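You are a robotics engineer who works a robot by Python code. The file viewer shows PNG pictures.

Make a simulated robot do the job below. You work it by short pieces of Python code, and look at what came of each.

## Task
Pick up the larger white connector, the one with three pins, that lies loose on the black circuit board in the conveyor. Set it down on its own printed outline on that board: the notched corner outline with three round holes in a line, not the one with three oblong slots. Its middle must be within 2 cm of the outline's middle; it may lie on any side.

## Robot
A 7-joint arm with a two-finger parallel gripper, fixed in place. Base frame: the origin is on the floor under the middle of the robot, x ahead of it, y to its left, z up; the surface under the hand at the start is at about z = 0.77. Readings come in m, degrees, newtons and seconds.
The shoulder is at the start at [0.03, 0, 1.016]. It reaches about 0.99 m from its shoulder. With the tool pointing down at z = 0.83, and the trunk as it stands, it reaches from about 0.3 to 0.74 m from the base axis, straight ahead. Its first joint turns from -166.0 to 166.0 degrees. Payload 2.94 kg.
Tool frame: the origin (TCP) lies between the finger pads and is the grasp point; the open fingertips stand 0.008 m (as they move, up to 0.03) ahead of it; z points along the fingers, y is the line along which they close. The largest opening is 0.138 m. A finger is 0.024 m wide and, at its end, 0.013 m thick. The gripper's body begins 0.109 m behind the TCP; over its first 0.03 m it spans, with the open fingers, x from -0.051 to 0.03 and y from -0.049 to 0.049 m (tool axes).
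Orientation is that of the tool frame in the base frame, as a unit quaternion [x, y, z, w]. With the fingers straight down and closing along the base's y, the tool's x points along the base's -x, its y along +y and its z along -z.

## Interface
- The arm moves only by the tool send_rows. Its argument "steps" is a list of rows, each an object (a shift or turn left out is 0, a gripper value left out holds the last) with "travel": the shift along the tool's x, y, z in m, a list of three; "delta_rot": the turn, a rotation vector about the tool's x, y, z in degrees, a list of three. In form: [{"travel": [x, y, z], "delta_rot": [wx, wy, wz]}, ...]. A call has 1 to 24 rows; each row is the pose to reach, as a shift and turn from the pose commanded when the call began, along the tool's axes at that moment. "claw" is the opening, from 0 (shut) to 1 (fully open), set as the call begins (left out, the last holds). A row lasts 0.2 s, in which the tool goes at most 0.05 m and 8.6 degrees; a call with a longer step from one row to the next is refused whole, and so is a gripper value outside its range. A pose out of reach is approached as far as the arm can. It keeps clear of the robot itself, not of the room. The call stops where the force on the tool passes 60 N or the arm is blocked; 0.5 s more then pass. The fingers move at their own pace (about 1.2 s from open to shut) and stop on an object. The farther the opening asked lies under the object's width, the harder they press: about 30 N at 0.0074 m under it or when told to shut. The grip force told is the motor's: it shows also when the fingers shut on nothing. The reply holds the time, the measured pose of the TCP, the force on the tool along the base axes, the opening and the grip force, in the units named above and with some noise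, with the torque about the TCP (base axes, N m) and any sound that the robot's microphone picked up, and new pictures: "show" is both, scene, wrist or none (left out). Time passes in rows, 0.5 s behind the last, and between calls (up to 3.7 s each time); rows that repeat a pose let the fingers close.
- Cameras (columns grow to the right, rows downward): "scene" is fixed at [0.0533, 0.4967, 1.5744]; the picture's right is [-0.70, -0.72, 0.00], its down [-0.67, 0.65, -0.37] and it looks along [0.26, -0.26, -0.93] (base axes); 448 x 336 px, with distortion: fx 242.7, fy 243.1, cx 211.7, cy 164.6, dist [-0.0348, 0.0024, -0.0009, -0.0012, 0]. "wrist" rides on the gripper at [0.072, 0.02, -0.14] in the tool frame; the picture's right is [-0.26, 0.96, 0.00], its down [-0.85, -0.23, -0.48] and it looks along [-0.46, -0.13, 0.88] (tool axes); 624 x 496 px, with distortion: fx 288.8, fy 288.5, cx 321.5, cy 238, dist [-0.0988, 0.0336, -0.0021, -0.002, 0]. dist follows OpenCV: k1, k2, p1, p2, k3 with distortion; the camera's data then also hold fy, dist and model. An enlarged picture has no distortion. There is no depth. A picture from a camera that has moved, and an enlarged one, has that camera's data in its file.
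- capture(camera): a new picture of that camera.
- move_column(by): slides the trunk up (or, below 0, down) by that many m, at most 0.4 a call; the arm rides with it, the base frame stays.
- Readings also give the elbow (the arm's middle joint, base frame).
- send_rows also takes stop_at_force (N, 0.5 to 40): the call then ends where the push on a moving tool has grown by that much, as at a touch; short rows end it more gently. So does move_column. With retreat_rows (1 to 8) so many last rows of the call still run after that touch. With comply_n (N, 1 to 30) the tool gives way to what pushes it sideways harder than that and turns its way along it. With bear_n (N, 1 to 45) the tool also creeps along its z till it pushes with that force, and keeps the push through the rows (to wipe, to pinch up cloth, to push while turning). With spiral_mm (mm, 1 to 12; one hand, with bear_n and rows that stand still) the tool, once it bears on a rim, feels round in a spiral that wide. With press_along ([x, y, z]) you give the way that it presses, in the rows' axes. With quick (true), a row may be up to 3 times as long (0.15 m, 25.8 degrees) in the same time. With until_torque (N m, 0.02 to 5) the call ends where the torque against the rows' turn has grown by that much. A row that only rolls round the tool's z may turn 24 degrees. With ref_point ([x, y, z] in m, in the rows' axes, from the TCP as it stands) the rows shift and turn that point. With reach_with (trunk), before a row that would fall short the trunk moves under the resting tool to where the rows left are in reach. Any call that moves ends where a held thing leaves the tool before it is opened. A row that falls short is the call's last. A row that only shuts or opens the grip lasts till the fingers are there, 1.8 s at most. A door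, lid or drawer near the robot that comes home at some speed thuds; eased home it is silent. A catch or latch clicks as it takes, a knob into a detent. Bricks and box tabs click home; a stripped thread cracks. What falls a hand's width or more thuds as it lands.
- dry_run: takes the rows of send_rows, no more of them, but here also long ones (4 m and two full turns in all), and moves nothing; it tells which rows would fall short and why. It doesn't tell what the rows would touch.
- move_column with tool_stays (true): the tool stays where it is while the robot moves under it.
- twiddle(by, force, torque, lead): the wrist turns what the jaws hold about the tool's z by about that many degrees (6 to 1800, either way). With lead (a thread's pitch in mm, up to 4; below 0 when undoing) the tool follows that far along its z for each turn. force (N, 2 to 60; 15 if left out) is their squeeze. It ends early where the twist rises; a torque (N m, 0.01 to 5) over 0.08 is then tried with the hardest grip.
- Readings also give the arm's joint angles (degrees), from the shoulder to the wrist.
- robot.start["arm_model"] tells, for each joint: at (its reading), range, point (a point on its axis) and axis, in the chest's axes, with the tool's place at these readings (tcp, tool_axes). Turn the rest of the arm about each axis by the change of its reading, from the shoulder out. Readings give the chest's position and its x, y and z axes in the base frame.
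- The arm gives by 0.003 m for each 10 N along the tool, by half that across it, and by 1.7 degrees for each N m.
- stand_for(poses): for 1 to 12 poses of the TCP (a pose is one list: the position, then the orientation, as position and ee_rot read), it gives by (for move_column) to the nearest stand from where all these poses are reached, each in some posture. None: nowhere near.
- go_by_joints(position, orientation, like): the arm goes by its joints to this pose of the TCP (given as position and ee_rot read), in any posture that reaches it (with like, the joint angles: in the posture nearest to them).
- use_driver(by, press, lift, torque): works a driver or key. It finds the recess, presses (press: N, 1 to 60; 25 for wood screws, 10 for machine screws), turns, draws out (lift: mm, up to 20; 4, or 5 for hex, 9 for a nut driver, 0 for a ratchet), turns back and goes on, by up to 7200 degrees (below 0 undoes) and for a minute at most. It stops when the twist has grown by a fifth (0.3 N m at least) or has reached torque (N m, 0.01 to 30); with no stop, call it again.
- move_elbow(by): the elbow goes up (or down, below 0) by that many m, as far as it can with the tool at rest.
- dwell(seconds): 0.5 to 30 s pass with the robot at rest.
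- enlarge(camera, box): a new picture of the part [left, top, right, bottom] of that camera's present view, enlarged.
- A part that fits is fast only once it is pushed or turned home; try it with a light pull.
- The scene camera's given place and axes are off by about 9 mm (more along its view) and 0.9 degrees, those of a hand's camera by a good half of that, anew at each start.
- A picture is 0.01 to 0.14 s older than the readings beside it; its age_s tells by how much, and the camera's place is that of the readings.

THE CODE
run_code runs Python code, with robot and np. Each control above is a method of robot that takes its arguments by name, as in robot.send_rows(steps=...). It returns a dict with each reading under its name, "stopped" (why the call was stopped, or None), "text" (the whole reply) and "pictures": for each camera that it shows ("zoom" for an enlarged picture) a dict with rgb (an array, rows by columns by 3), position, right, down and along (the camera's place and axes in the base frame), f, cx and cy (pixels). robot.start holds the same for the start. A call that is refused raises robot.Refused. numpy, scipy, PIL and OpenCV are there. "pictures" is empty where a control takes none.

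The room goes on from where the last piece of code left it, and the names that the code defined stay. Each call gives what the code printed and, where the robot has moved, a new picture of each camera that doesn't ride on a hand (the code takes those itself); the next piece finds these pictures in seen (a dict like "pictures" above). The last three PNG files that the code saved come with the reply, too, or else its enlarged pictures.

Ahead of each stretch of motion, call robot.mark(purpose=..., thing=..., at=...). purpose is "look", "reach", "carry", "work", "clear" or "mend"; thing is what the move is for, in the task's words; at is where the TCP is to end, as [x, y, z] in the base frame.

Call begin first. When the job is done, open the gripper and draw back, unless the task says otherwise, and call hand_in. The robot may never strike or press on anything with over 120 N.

Request:
begin()

```text
The code runs in /workdir/runs/start0.
clock: 0.0
position: [0.339, 0.3809, 1.1614]
ee_rot: [-0.001, 1.0, -0.001, 0.0]
ft_force: [0.0, 0.1, 1.1]
wrist_torque: [0.03, 0.03, -0.01]
grip_width: 0.1379
grasp_force: 0.0
joint angles: [-49.1, 19.0, 2.8, 62.1, -0.9, 98.9, 51.6]
elbow: [0.126, 0.116, 1.345]
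trunk travel left (down, up): [-0.237, 0.217]
chest position: [-0.0008, 0.0001, 1.0161]
chest axes: [[1.0, 0.0004, 0.0], [-0.0004, 1.0, 0.0], [0.0, 0.0, 1.0]]
at 0 s; pictures: scene
```

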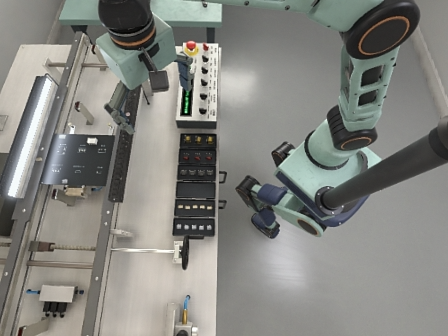

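```python
from PIL import Image
import json
print({k:v for k,v in robot.start.items() if k not in('pictures',)})
r=robot.enlarge(camera='scene',box=[35,120,125,200])
def save(p,n):
    Image.fromarray(p['rgb']).save(n)
def info(p): print({k:v for k,v in p.items() if k!='rgb'}, p['rgb'].shape)
z0=r['pictures']['zoom']; info(z0); save(z0,'z0.png')
w0=robot.capture(camera='wrist')['pictures']['wrist']; info(w0); save(w0,'w0.png')
s0=robot.capture(camera='scene')['pictures']['scene']; info(s0)
Image.fromarray(s0['rgb']).resize((1344,1008),Image.LANCZOS).save('s0.png')
```

```text
{'stopped': None, 'text': 'clock: 0.0\nposition: [0.339, 0.3809, 1.1614]\nee_rot: [-0.001, 1.0, -0.001, 0.0]\nft_force: [0.0, 0.1, 1.1]\nwrist_torque: [0.03, 0.03, -0.01]\ngrip_width: 0.1379\ngrasp_force: 0.0\njoint angles: [-49.1, 19.0, 2.8, 62.1, -0.9, 98.9, 51.6]\nelbow: [0.126, 0.116, 1.345]\ntrunk travel left (down, up): [-0.237, 0.217]\nchest position: [-0.0008, 0.0001, 1.0161]\nchest axes: [[1.0, 0.0004, 0.0], [-0.0004, 1.0, 0.0], [0.0, 0.0, 1.0]]', 'clock': 0.0, 'position': [0.339, 0.3809, 1.1614], 'ee_rot': [-0.001, 1.0, -0.001, 0.0], 'ft_force': [0.0, 0.1, 1.1], 'wrist_torque': [0.03, 0.03, -0.01], 'grip_width': 0.1379, 'grasp_force': 0.0, 'joint angles': [-49.1, 19.0, 2.8, 62.1, -0.9, 98.9, 51.6], 'elbow': [0.126, 0.116, 1.345], 'trunk travel left (down, up)': [-0.237, 0.217], 'chest position': [-0.0008, 0.0001, 1.0161], 'chest axes': [[1.0, 0.0004, 0.0], [-0.0004, 1.0, 0.0], [0.0, 0.0, 1.0]], 'arm_model': {'at': [-49.12, 18.98, 2.82, 62.09, -0.93, 98.94, 51.62], 'range': [[-164.0, 164.0], [-84.0, 118.0], [-147.0, 147.0], [2.0, 147.0], [-164.0, 164.0], [-115.0, 115.0], [-172.0, 172.0]], 'point': [[0.03, 0.0, -0.14], [0.03, 0.0, 0.0], [0.053, 0.0266, 0.1021], [0.1265, 0.1141, 0.3293], [0.1923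, 0.1963, 0.3805], [0.3382, 0.3807, 0.4175], [0.3382, 0.3807, 0.3475]], 'axis': [[0.0, 0.0, -1.0], [-0.7561, 0.6544, 0.0], [0.2129, 0.246, 0.9456], [-0.7857, 0.6184, 0.016], [0.6129, 0.7747, 0.1555], [-0.7842, 0.6205, 0.0], [0.0, 0.0001, -1.0]], 'slides': [False, False, False, False, False, False, False], 'tcp': [0.3382, 0.3807, 0.1455], 'tool_axes': [[-1.0, -0.0005, 0.0], [-0.0005, 1.0, 0.0001], [0.0, 0.0001, -1.0]]}}
{'position': array([0.0533, 0.4967, 1.5744]), 'right': array([-0.6979, -0.7162,  0.    ]), 'down': array([-0.6667,  0.6496, -0.3655]), 'along': array([ 0.2618, -0.2551, -0.9308]), 'f': 994.1, 'cx': 769.9, 'cy': 184.8, 'age_s': 0.081} (333, 448, 3)
{'position': array([0.2656, 0.4015, 1.3014]), 'right': array([ 2.621e-01,  9.650e-01, -2.000e-04]), 'down': array([ 0.8489, -0.2305,  0.4758]), 'along': array([ 0.4591, -0.1249, -0.8796]), 'f': 288.8, 'cx': 321.5, 'cy': 238.0, 'fy': 288.5, 'dist': array([-0.0988,  0.0336, -0.0021, -0.002 ,  0.    ]), 'model': 'radial', 'age_s': 0.02} (496, 624, 3)
{'position': array([0.0533, 0.4967, 1.5744]), 'right': array([-0.6979, -0.7162,  0.    ]), 'down': array([-0.6667,  0.6496, -0.3655]), 'along': array([ 0.2618, -0.2551, -0.9308]), 'f': 242.7, 'cx': 211.7, 'cy': 164.6, 'fy': 243.1, 'dist': array([-0.0348,  0.0024, -0.0009, -0.0012,  0.    ]), 'model': 'radial', 'age_s': 0.081} (336, 448, 3)
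at 0 s; pictures: z0.png, w0.png, s0.png
```

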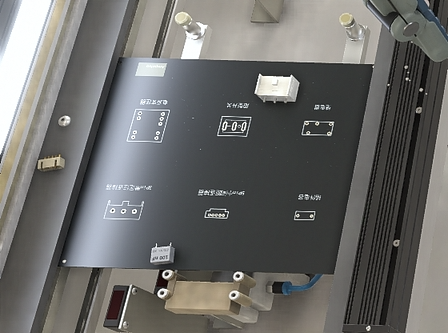

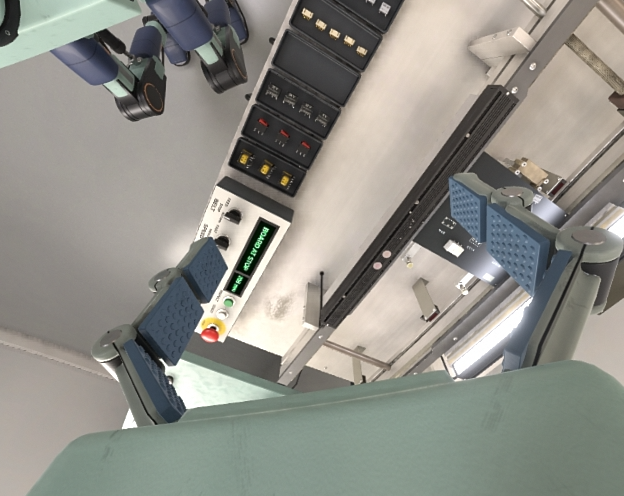

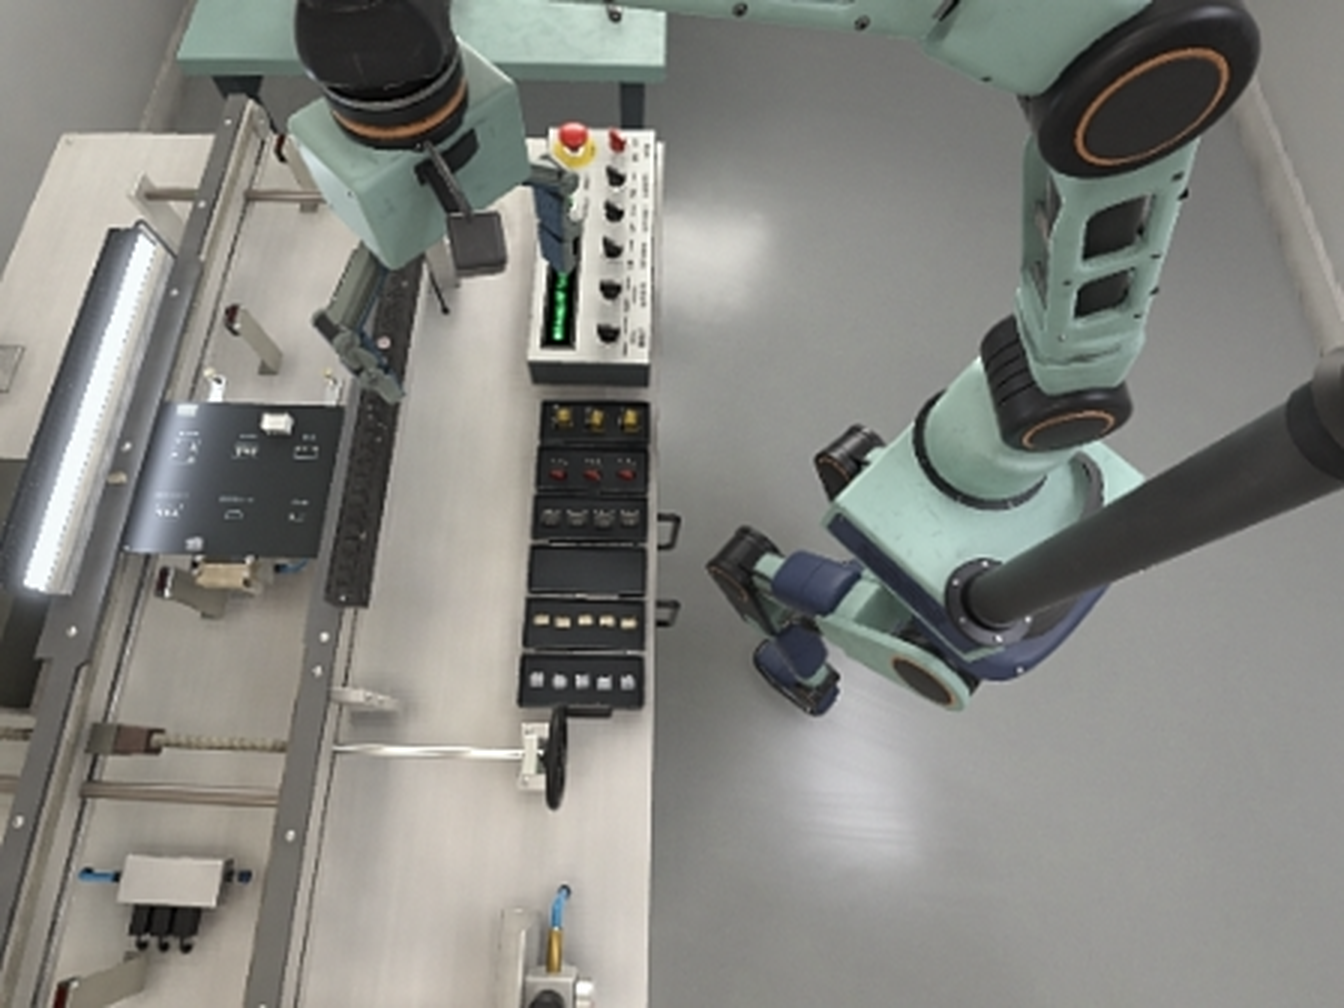

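```python
def zoom(cam,box,n,sc=2):
    p=robot.enlarge(camera=cam,box=box)['pictures']['zoom']; info(p)
    h,w=p['rgb'].shape[:2]
    Image.fromarray(p['rgb']).resize((w*sc,h*sc),Image.BICUBIC).save(n)
    return p
za=zoom('scene',[72,126,112,156],'za.png')
zb=zoom('scene',[38,155,78,185],'zb.png')
zc=zoom('wrist',[410,200,510,290],'zc.png')
```

```text
{'position': array([0.0533, 0.4967, 1.5744]), 'right': array([-0.6979, -0.7162,  0.    ]), 'down': array([-0.6667,  0.6496, -0.3655]), 'along': array([ 0.2618, -0.2551, -0.9308]), 'f': 2652.9, 'cx': 1542.2, 'cy': 425.8, 'age_s': 0.081} (333, 448, 3)
{'position': array([0.0533, 0.4967, 1.5744]), 'right': array([-0.6979, -0.7162,  0.    ]), 'down': array([-0.6667,  0.6496, -0.3655]), 'along': array([ 0.2618, -0.2551, -0.9308]), 'f': 2612.6, 'cx': 1898.8, 'cy': 106.1, 'age_s': 0.081} (333, 448, 3)
{'position': array([0.2656, 0.4015, 1.3014]), 'right': array([ 2.621e-01,  9.650e-01, -2.000e-04]), 'down': array([ 0.8489, -0.2305,  0.4758]), 'along': array([ 0.4591, -0.1249, -0.8796]), 'f': 1522.8, 'cx': -445.0, 'cy': 207.6, 'age_s': 0.02} (497, 624, 3)
at 0 s; pictures: za.png, zb.png, zc.png
```

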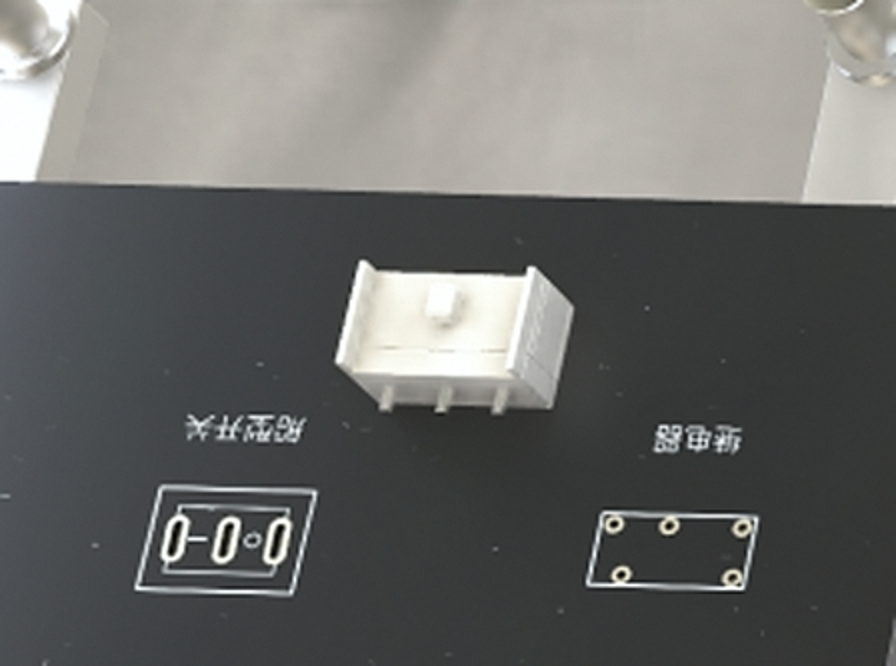

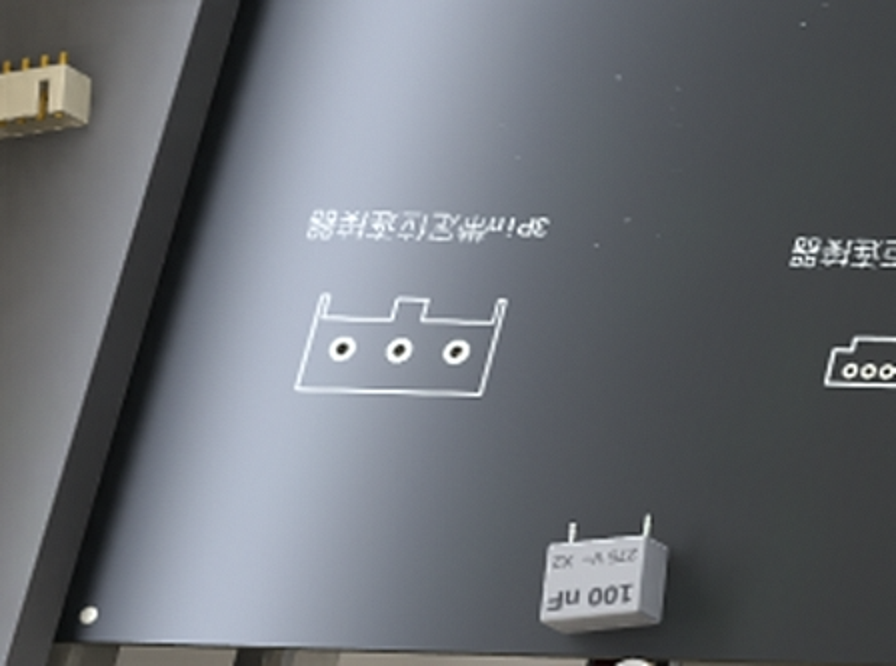

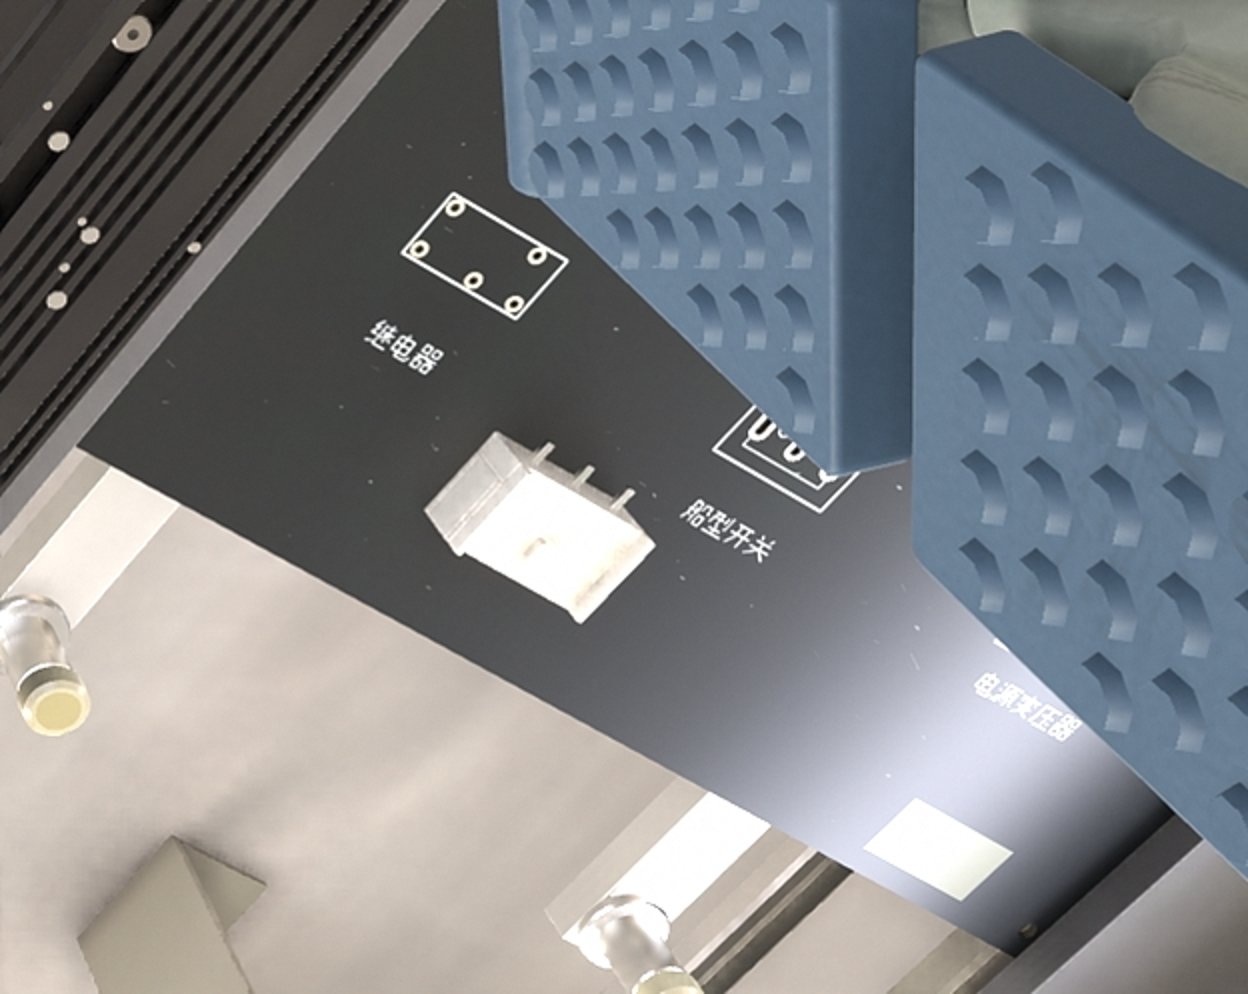

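```python
import cv2
from scipy.spatial.transform import Rotation as R
np.set_printoptions(precision=4,suppress=True)
def ray(p,u,v,sc=1):
    u=(u+0.5)/sc-0.5; v=(v+0.5)/sc-0.5
    if 'dist' in p:
        K=np.array([[p['f'],0,p['cx']],[0,p['fy'],p['cy']],[0,0,1]])
        x,y=cv2.undistortPoints(np.array([[[u,v]]],float),K,np.array(p['dist']))[0,0]
    else:
        x=(u-p['cx'])/p['f']; y=(v-p['cy'])/p['f']
    d=p['right']*x+p['down']*y+p['along']
    return np.array(p['position']),d/np.linalg.norm(d)
def tri(*rays):
    A=np.zeros((3,3));b=np.zeros(3)
    for o,d in rays:
        M=np.eye(3)-np.outer(d,d);A+=M;b+=M@o
    X=np.linalg.solve(A,b)
    return X,[round(float(np.linalg.norm(np.cross(X-o,d))),4) for o,d in rays]
def onz(r,z):
    o,d=r; return o+d*(z-o[2])/d[2]
for n,a,c in [('TR',(742,527),(420,248)),('TM',(669,525),(473,280)),('TL',(614,523),(514,303)),('BR',(732,578),(455,207)),('BL',(621,574),(537,256)),
  ('sw TR',(316,491),(714,449)),('sw TL',(161,486),(821,511)),('pinR',(497,414),(551,444)),('pinM',(440,412),(592,467)),('pinL',(384,410),(633,490)),
  ('c far L top',(362,261),(580,623)),('c near L top',(336,362),(655,545)),('c far R top',(533,267),(459,555)),('c far R bot',(574,306),(425,511)),('c near R bot',(553,408),(497,432))]:
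    print(n,*tri(ray(za,*a,2),ray(zc,*c,2)))
```

```text
TR [0.4551 0.5106 0.9757] [0.0007, 0.0007]
TM [0.4621 0.5169 0.9746] [0.001, 0.001]
TL [0.4668 0.5216 0.9745] [0.0012, 0.0012]
BR [0.4519 0.5156 0.9735] [0.0005, 0.0005]
BL [0.4619 0.5251 0.9727] [0.001, 0.001]
sw TR [0.497  0.5459 0.9717] [0.0023, 0.0023]
sw TL [0.5116 0.5595 0.9702] [0.0029, 0.0029]
pinR [0.485  0.5232 0.9797] [0.0019, 0.0019]
pinM [0.4902 0.5281 0.9792] [0.0021, 0.0021]
pinL [0.4953 0.533  0.979 ] [0.0023, 0.0023]
c far L top [0.5079 0.5229 0.9869] [0.0028, 0.0028]
c near L top [0.5006 0.5332 0.9843] [0.0026, 0.0026]
c far R top [0.4912 0.5081 0.9898] [0.0021, 0.0021]
c far R bot [0.4903 0.5077 0.9803] [0.002, 0.002]
c near R bot [0.4831 0.5179 0.9771] [0.0016, 0.0016]
at 0 s; pictures: none, as the robot has not moved
```

```python
s1=zoom('scene',[160,100,240,160],'a.png')
w1=zoom('wrist',[205,120,325,240],'b.png')
s2=zoom('scene',[160,185,240,245],'c.png')
```

```text
{'position': array([0.0533, 0.4967, 1.5744]), 'right': array([-0.6979, -0.7162,  0.    ]), 'down': array([-0.6667,  0.6496, -0.3655]), 'along': array([ 0.2618, -0.2551, -0.9308]), 'f': 1345.4, 'cx': 288.7, 'cy': 358.2, 'age_s': 0.081} (333, 448, 3)
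{'position': array([0.2656, 0.4015, 1.3014]), 'right': array([ 0.2621,  0.965 , -0.0002]), 'down': array([ 0.8489, -0.2305,  0.4758]), 'along': array([ 0.4591, -0.1249, -0.8796]), 'f': 1163.2, 'cx': 545.3, 'cy': 487.8, 'age_s': 0.02} (497, 624, 3)
{'position': array([0.0533, 0.4967, 1.5744]), 'right': array([-0.6979, -0.7162,  0.    ]), 'down': array([-0.6667,  0.6496, -0.3655]), 'along': array([ 0.2618, -0.2551, -0.9308]), 'f': 1339.4, 'cx': 288.7, 'cy': -112.7, 'age_s': 0.081} (333, 448, 3)
at 0 s; pictures: a.png, b.png, c.png
```

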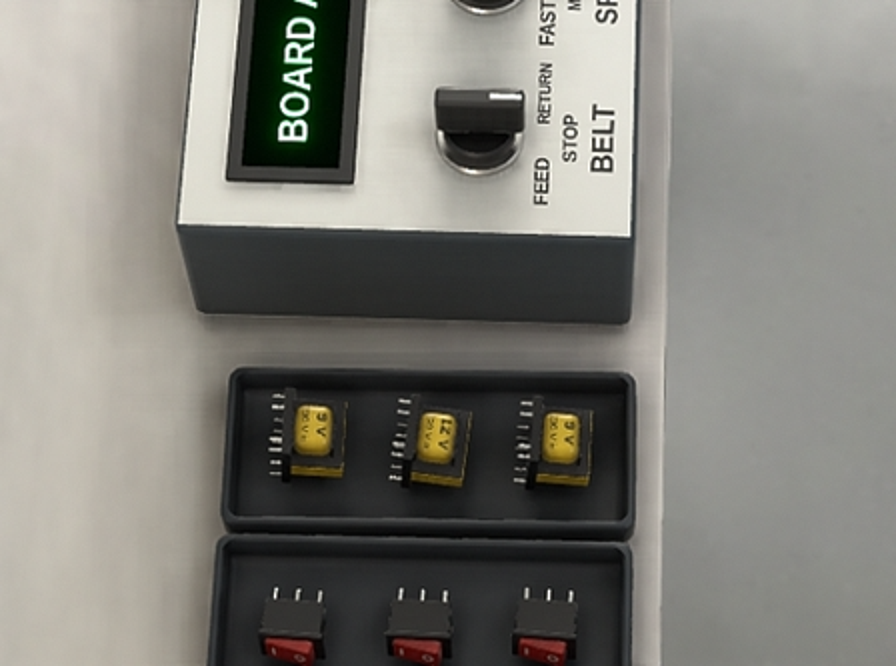

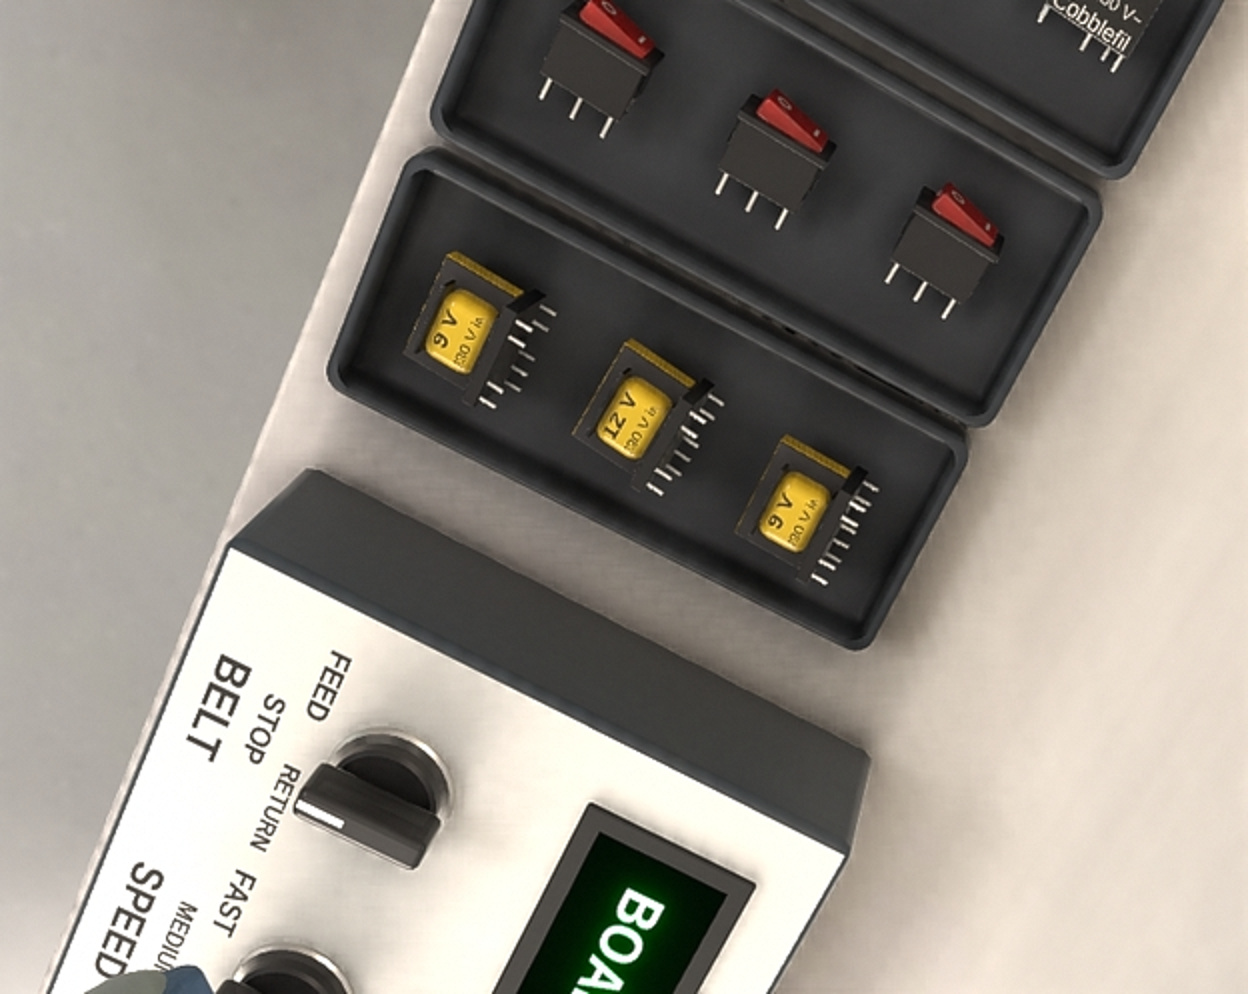

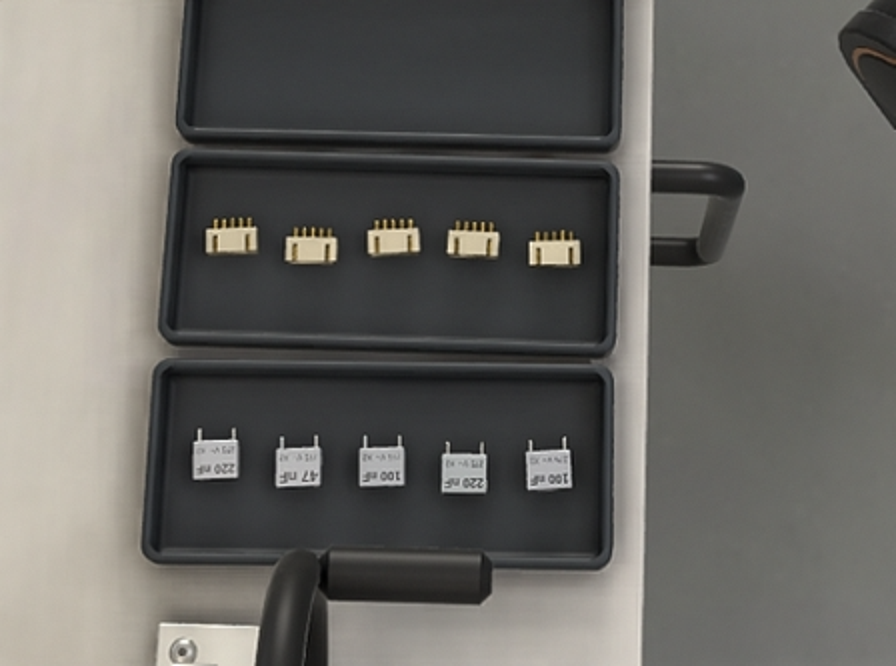

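```python
w2=zoom('wrist',[290,0,400,80],'a.png')
s3=zoom('scene',[85,180,145,240],'b.png')
w3=zoom('wrist',[460,20,570,110],'c.png')
```

```text
{'position': array([0.2656, 0.4015, 1.3014]), 'right': array([ 0.2621,  0.965 , -0.0002]), 'down': array([ 0.8489, -0.2305,  0.4758]), 'along': array([ 0.4591, -0.1249, -0.8796]), 'f': 1546.7, 'cx': 175.3, 'cy': 1357.7, 'age_s': 0.02} (497, 624, 3)
{'position': array([0.0533, 0.4967, 1.5744]), 'right': array([-0.6979, -0.7162,  0.    ]), 'down': array([-0.6667,  0.6496, -0.3655]), 'along': array([ 0.2618, -0.2551, -0.9308]), 'f': 1327.4, 'cx': 756.9, 'cy': -84.5, 'age_s': 0.081} (333, 448, 3)
{'position': array([0.2656, 0.4015, 1.3014]), 'right': array([ 0.2621,  0.965 , -0.0002]), 'down': array([ 0.8489, -0.2305,  0.4758]), 'along': array([ 0.4591, -0.1249, -0.8796]), 'f': 1415.1, 'cx': -700.7, 'cy': 1148.4, 'age_s': 0.02} (497, 624, 3)
at 0 s; pictures: a.png, b.png, c.png
```

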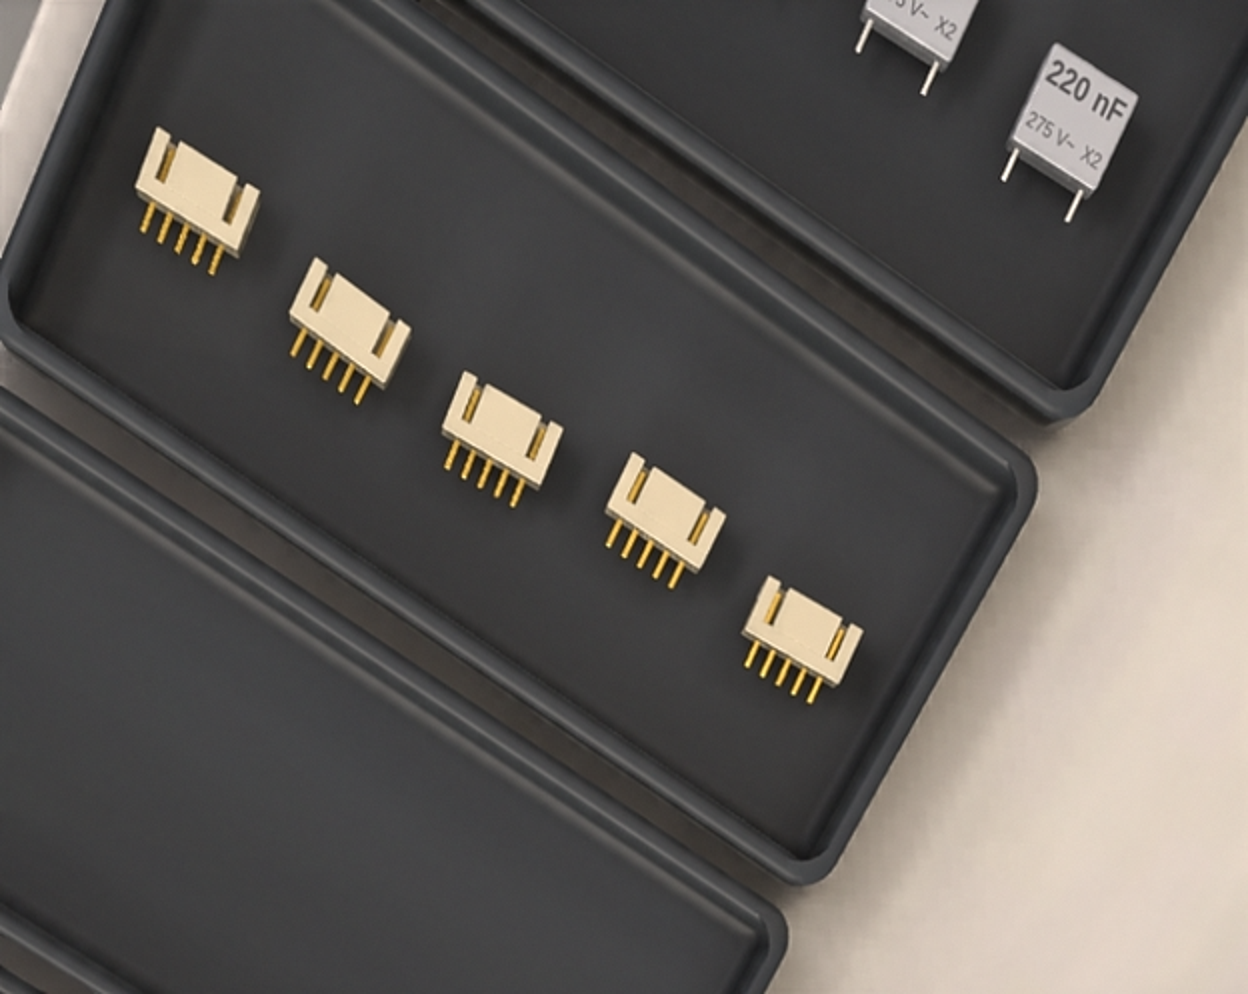

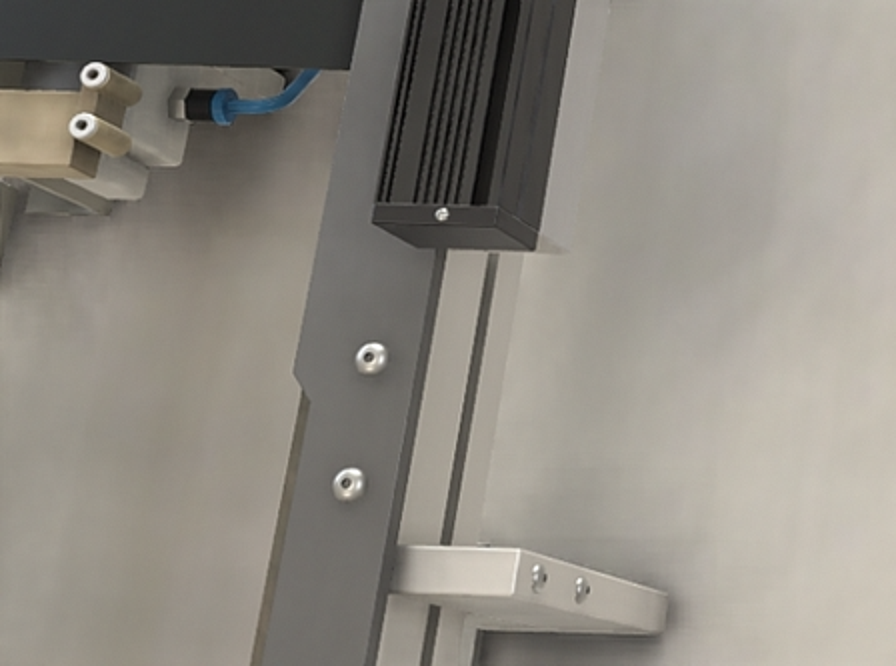

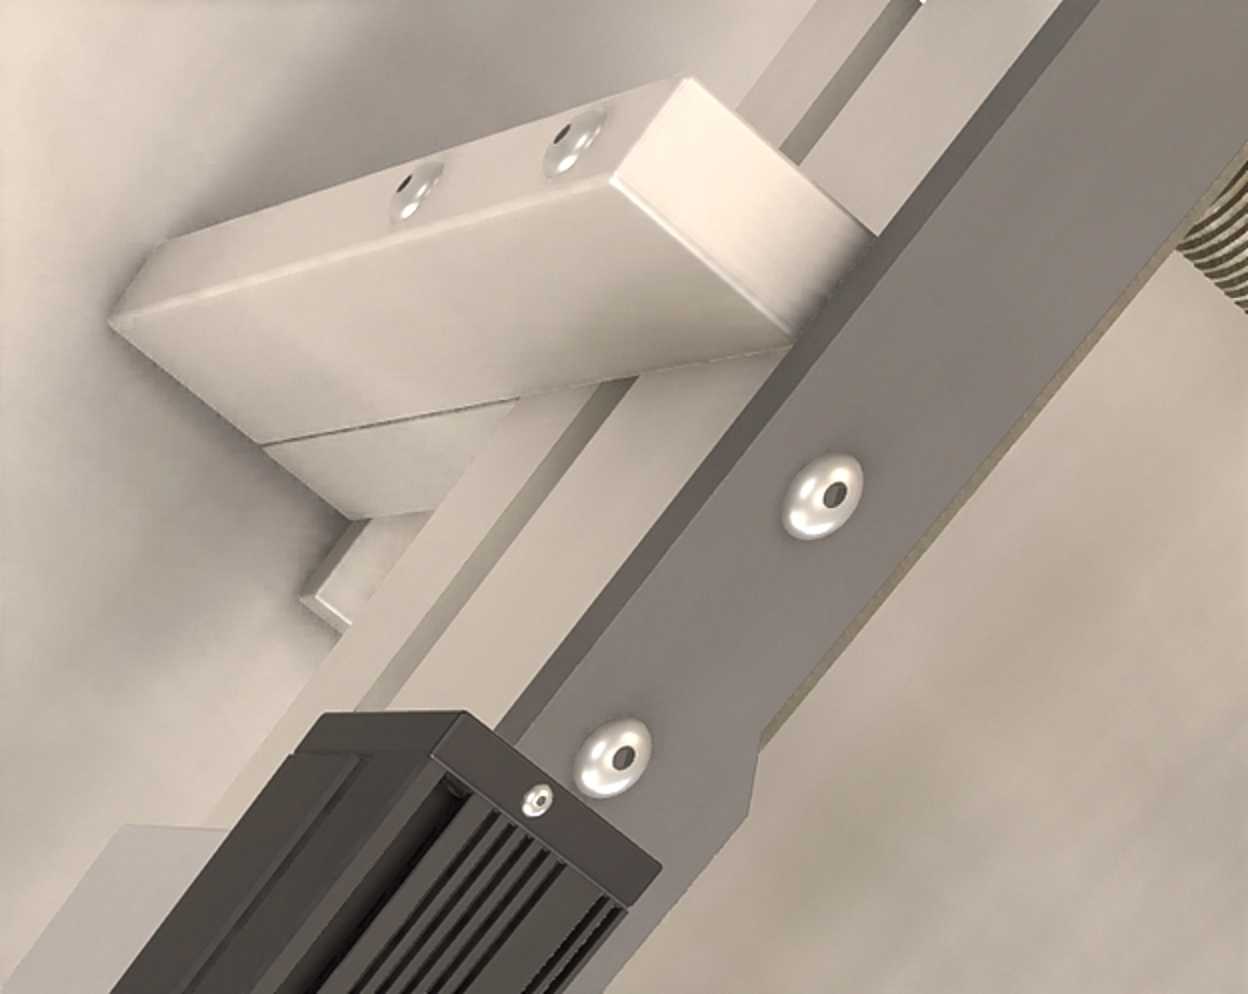

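```python
s4=zoom('scene',[0,50,130,210],'a.png',3)
w4=zoom('wrist',[400,140,624,390],'b.png')
s5=zoom('scene',[20,50,140,140],'c.png',3)
```

```text
{'position': array([0.0533, 0.4967, 1.5744]), 'right': array([-0.6979, -0.7162,  0.    ]), 'down': array([-0.6667,  0.6496, -0.3655]), 'along': array([ 0.2618, -0.2551, -0.9308]), 'f': 491.0, 'cx': 511.3, 'cy': 238.3, 'age_s': 0.081} (333, 448, 3)
{'position': array([0.2656, 0.4015, 1.3014]), 'right': array([ 0.2621,  0.965 , -0.0002]), 'down': array([ 0.8489, -0.2305,  0.4758]), 'along': array([ 0.4591, -0.1249, -0.8796]), 'f': 528.5, 'cx': -27.0, 'cy': 192.4, 'age_s': 0.02} (497, 624, 3)
{'position': array([0.0533, 0.4967, 1.5744]), 'right': array([-0.6979, -0.7162,  0.    ]), 'down': array([-0.6667,  0.6496, -0.3655]), 'along': array([ 0.2618, -0.2551, -0.9308]), 'f': 871.2, 'cx': 705.6, 'cy': 420.9, 'age_s': 0.081} (333, 448, 3)
at 0 s; pictures: a.png, b.png, c.png
```

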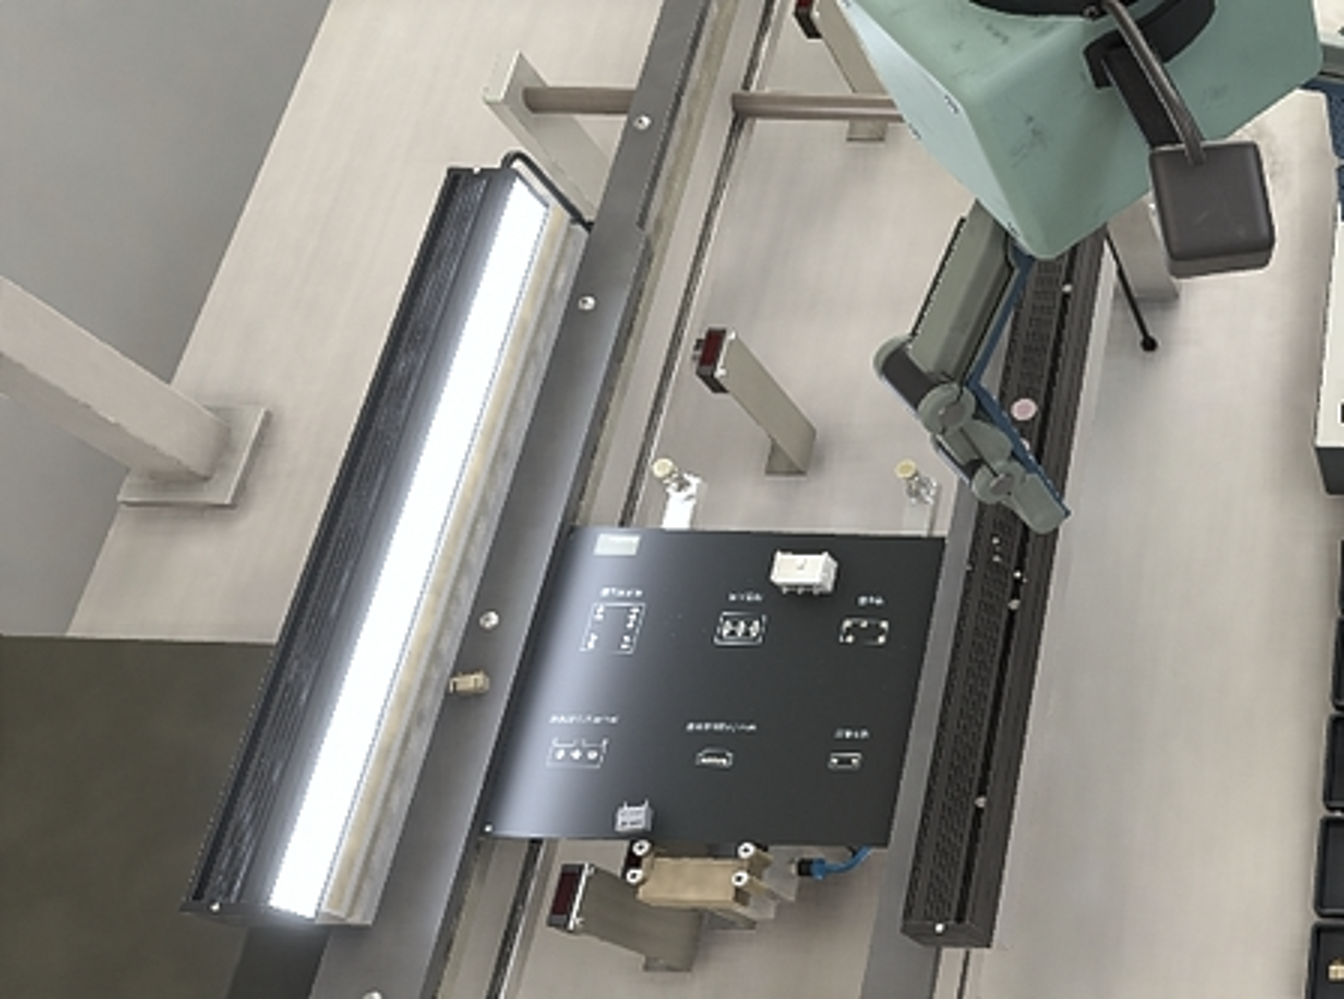

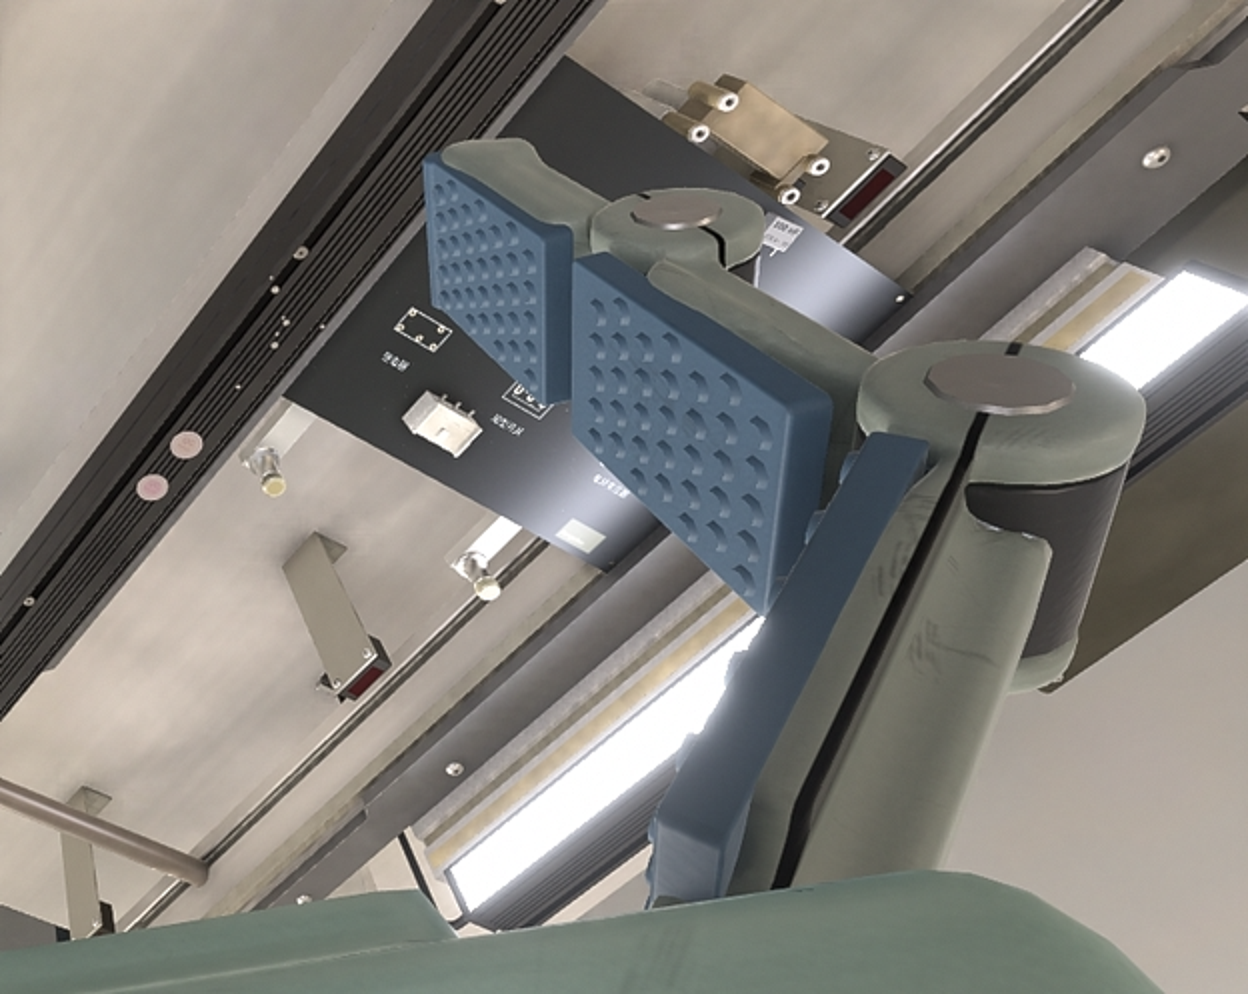

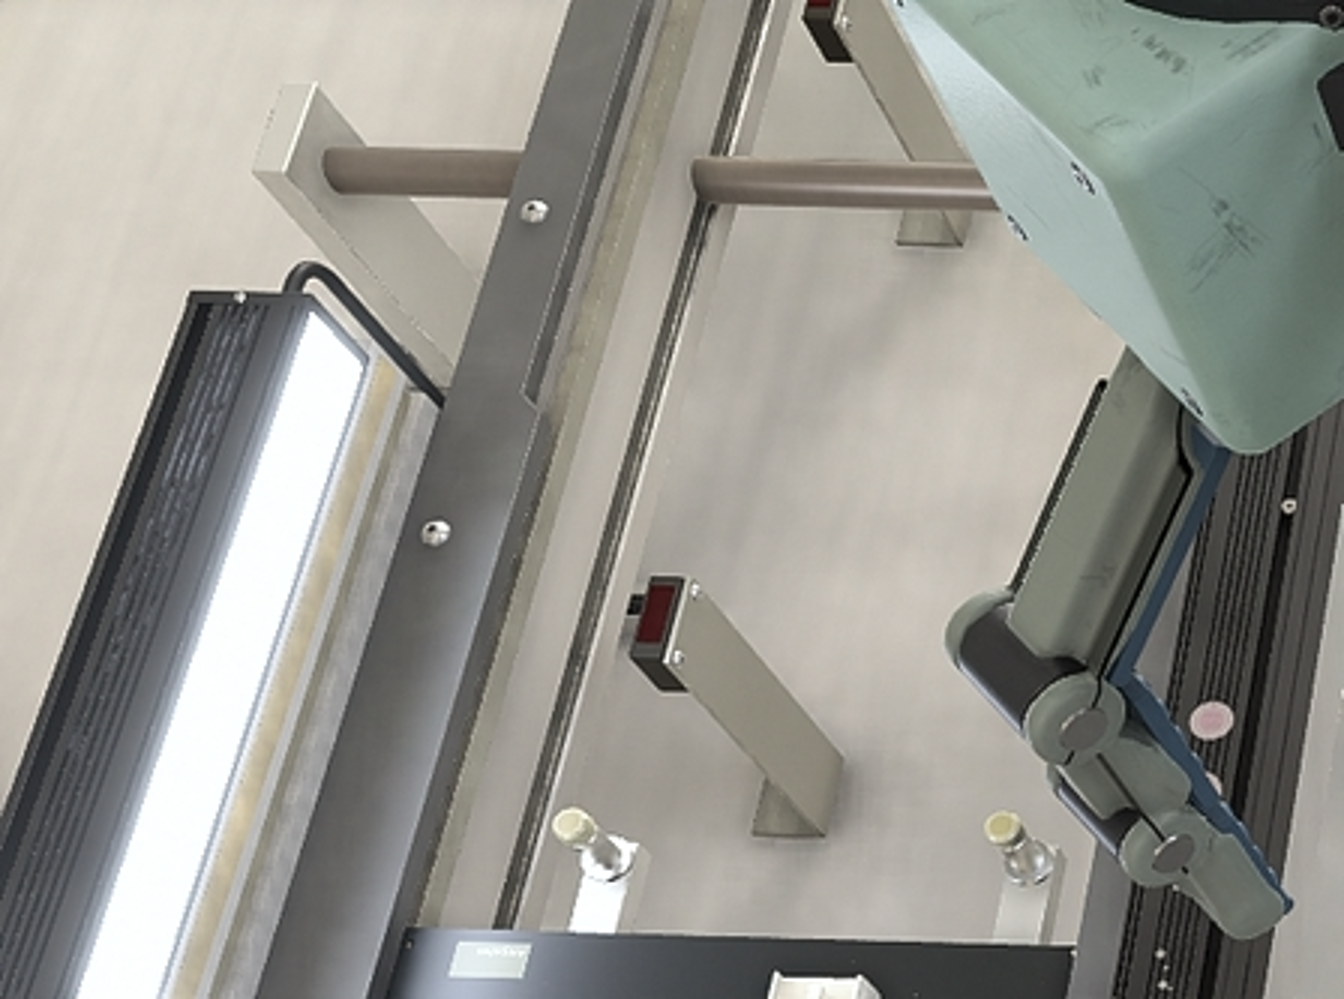

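```python
from scipy.optimize import least_squares
for p in (za,zb,z0,s0,s1,s2,s3,s4,s5): p['cam']='s'
for p in (zc,w0,w1,w2,w3,w4): p['cam']='w'
obs={}
def add(n,*L):
    obs.setdefault(n,[]).extend(L)
for n,a,c in [('b_TR',(742,527),(420,248)),('b_TM',(669,525),(473,280)),('b_TL',(614,523),(514,303)),('b_BR',(732,578),(455,207)),('b_BL',(621,574),(537,256)),
  ('b_swTR',(316,491),(714,449)),('b_swTL',(161,486),(821,511)),('pinR',(497,414),(551,444)),('pinM',(440,412),(592,467)),('pinL',(384,410),(633,490)),
  ('cFLt',(362,261),(580,623)),('cNLt',(336,362),(655,545)),('cFRt',(533,267),(459,555)),('cFRb',(574,306),(425,511)),('cNRb',(553,408),(497,432))]:
    add(n,(za,*a,2),(zc,*c,2))
add('boxL',(s1,177,224,2),(w1,845,853,2)); add('boxR',(s1,631,237,2),(w1,230,547,2))
add('dispL',(s1,226,180,2),(w1,756,884,2)); add('dispR',(s1,354,184,2),(w1,591,803,2))
add('swp1',(s1,298,589,2),(w1,916,301,2)); add('swp2',(s1,423,589,2),(w1,747,211,2)); add('swp3',(s1,549,589,2),(w1,571,119,2))
add('cap1',(s2,198,429,2),(w2,1067,220,2)); add('cap2',(s2,234,429,2),(w2,1004,180,2)); add('cap3',(s2,281,436,2),(w2,923,93,2))
add('con5',(s2,554,231,2),(w2,178,252,2))
add('scrA',(s3,368,357,2),(w3,624,758,2)); add('scrB',(s3,346,483,2),(w3,835,494,2)); add('nlampscr',(s3,441,214,2),(w3,540,800,2))
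add('post',(s3,519,549,2),(w3,613,180,2)); add('nlampIn',(s3,372,222,2),(w3,661,867,2))
add('farscr1',(s5,434,532,3),(w4,455,770,2)); add('farscr0',(s5,533,211,3),(w4,304,901,2))
add('b_fid',(zb,89,615,2),(w4,901,298,2)); add('st1',(s3,93,74,2),(w4,700,133,2)); add('st2',(s3,82,125,2),(w4,729,101,2))
add('pegL',(s5,573,827,3),(w4,489,592,2)); add('pegR',(s5,1003,828,3),(w4,274,487,2))
add('lampFarLo',(s5,364,362,3),(w4,449,872,2)); add('lampFarHi',(s5,311,313,3),(w4,470,911,2))
add('lampNearLo',(s4,312,915,3),(w4,1184,272,2))
add('pink',(s5,1211,720,3),(w4,186,445,2))
def camM(p,x):
    C=np.array([p['right'],p['down'],p['along']]).T
    U,_,Vt=np.linalg.svd(C); C=U@Vt
    d=x[:6] if p['cam']=='s' else x[6:12]
    return np.array(p['position'])+C@d[:3], C@R.from_rotvec(d[3:]).as_matrix()
def corr(p,x):
    o,C=camM(p,x); q=dict(p); q.update(position=o,right=C[:,0],down=C[:,1],along=C[:,2]); return q
def nrm(p,u,v,sc):
    o,d=ray(p,u,v,sc); C=np.array([p['right'],p['down'],p['along']]).T; c=np.linalg.solve(C,d); return c[:2]/c[2]
def BA(verbose=True):
    names=[n for n in obs if len(obs[n])>1 or n.startswith('b_')]
    X0=[tri(*[ray(*o) for o in obs[n]])[0] if len(obs[n])>1 else onz(ray(*obs[n][0]),0.93) for n in names]
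    N={n:[nrm(*o) for o in obs[n]] for n in names}
    def f(x):
        r=list(x[:3]/0.006)+list(x[3:6]/np.radians(0.6))+list(x[6:9]/0.0035)+list(x[9:12]/np.radians(0.35))
        cache={}
        for i,n in enumerate(names):
            X=x[13+3*i:16+3*i]
            for o,m in zip(obs[n],N[n]):
                k=id(o[0])
                if k not in cache: cache[k]=camM(o[0],x)
                c0,C=cache[k]; c=C.T@(X-c0)
                r+=list((c[:2]/c[2]-m)/np.hypot(0.8/o[0]['f'],0.0005))
            if n.startswith('b_'): r.append((X[2]-x[12])/0.0002)
        return np.array(r)
    s=least_squares(f,np.r_[np.zeros(12),0.93,np.ravel(X0)],x_scale='jac')
    cov=np.linalg.inv(s.jac.T@s.jac); sd=np.sqrt(np.diag(cov))
    P={n:s.x[13+3*i:16+3*i] for i,n in enumerate(names)}
    print('cost',s.cost,len(s.fun)-len(s.x),'cams',s.x[:12],'board z',s.x[12],sd[12])
    if verbose:
        for i,n in enumerate(names): print(n,P[n],sd[13+3*i:16+3*i])
    return s.x[:13],P
add('b_h1',(zb,342,348,2));add('b_h2',(zb,399,350,2));add('b_h3',(zb,456,352,2))
xc,P=BA()
```

```text
cost 66.60048010576389 49 cams [-0.0029  0.002  -0.     -0.0126 -0.0073 -0.0116 -0.0012  0.0002 -0.0002
 -0.0028 -0.005   0.0016] board z 0.9098542260555661 0.009635027622486175
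b_TR [0.4934 0.5287 0.9099] [0.0067 0.0044 0.0096]
b_TM [0.5006 0.5357 0.9098] [0.0068 0.0045 0.0096]
b_TL [0.5059 0.5411 0.9099] [0.0069 0.0046 0.0096]
b_BR [0.4882 0.5339 0.9098] [0.0066 0.0045 0.0096]
b_BL [0.4991 0.5446 0.9098] [0.0068 0.0046 0.0096]
b_swTR [0.5382 0.5681 0.9099] [0.0075 0.0049 0.0096]
b_swTL [0.5534 0.5831 0.9099] [0.0078 0.0051 0.0096]
pinR [0.5272 0.543  0.9153] [0.0074 0.0046 0.0097]
pinM [0.5326 0.5485 0.9155] [0.0074 0.0047 0.0097]
pinL [0.5377 0.5539 0.9162] [0.0075 0.0048 0.0097]
cFLt [0.554  0.5429 0.9228] [0.0078 0.0047 0.0096]
cNLt [0.5435 0.5541 0.9226] [0.0076 0.0048 0.0095]
cFRt [0.5371 0.5264 0.9231] [0.0075 0.0045 0.0096]
cFRb [0.5371 0.5262 0.9107] [0.0075 0.0045 0.0098]
cNRb [0.5261 0.5372 0.9107] [0.0073 0.0046 0.0098]
boxL [0.4642 0.2874 0.8379] [0.0074 0.0052 0.0134]
boxR [0.3656 0.1837 0.8309] [0.0053 0.0064 0.012 ]
dispL [0.4679 0.2646 0.8339] [0.0076 0.0057 0.0139]
dispR [0.4416 0.2342 0.8283] [0.0068 0.006  0.0133]
swp1 [0.3632 0.332  0.7897] [0.0053 0.0045 0.0126]
swp2 [0.3357 0.3032 0.7902] [0.005  0.0048 0.0125]
swp3 [0.3085 0.2738 0.7891] [0.0047 0.0051 0.0124]
cap1 [0.1999 0.5138 0.7893] [0.0042 0.0044 0.0119]
cap2 [0.1933 0.5067 0.7878] [0.0043 0.0044 0.0119]
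cap3 [0.1821 0.4979 0.7895] [0.0043 0.0043 0.0119]
con5 [0.1716 0.4005 0.7873] [0.0043 0.0041 0.012 ]
scrA [0.3288 0.63   0.9192] [0.0046 0.0055 0.0094]
scrB [0.3073 0.6513 0.9194] [0.0044 0.0058 0.0094]
nlampscr [0.3211 0.5881 0.9756] [0.0043 0.0048 0.0083]
post [0.2702 0.6328 0.9064] [0.0041 0.0055 0.0096]
nlampIn [0.3309 0.6008 0.9749] [0.0044 0.0049 0.0084]
farscr1 [0.7557 0.5362 0.9161] [0.0121 0.0052 0.0105]
farscr0 [0.845  0.4495 0.9134] [0.0144 0.005  0.011 ]
b_fid [0.5338 0.7233 0.9099] [0.0076 0.0072 0.0096]
st1 [0.4416 0.6412 0.9103] [0.0061 0.0058 0.0097]
st2 [0.4319 0.6507 0.9103] [0.0059 0.0059 0.0097]
pegL [0.6481 0.5607 0.9064] [0.0099 0.0052 0.0104]
pegR [0.5621 0.4698 0.9052] [0.0087 0.0042 0.011 ]
lampFarLo [0.7868 0.518  0.9498] [0.0126 0.005  0.0098]
lampFarHi [0.7883 0.5196 0.9706] [0.0125 0.005  0.0093]
lampNearLo [0.5209 0.784  0.9515] [0.0075 0.0082 0.0091]
pink [0.4405 0.4236 1.0444] [0.0063 0.0036 0.0082]
b_h1 [0.5441 0.6796 0.9099] [0.0077 0.0065 0.0096]
b_h2 [0.5385 0.6742 0.9099] [0.0076 0.0064 0.0096]
b_h3 [0.533  0.6687 0.9099] [0.0075 0.0063 0.0096]
at 0 s; pictures: none, as the robot has not moved
```

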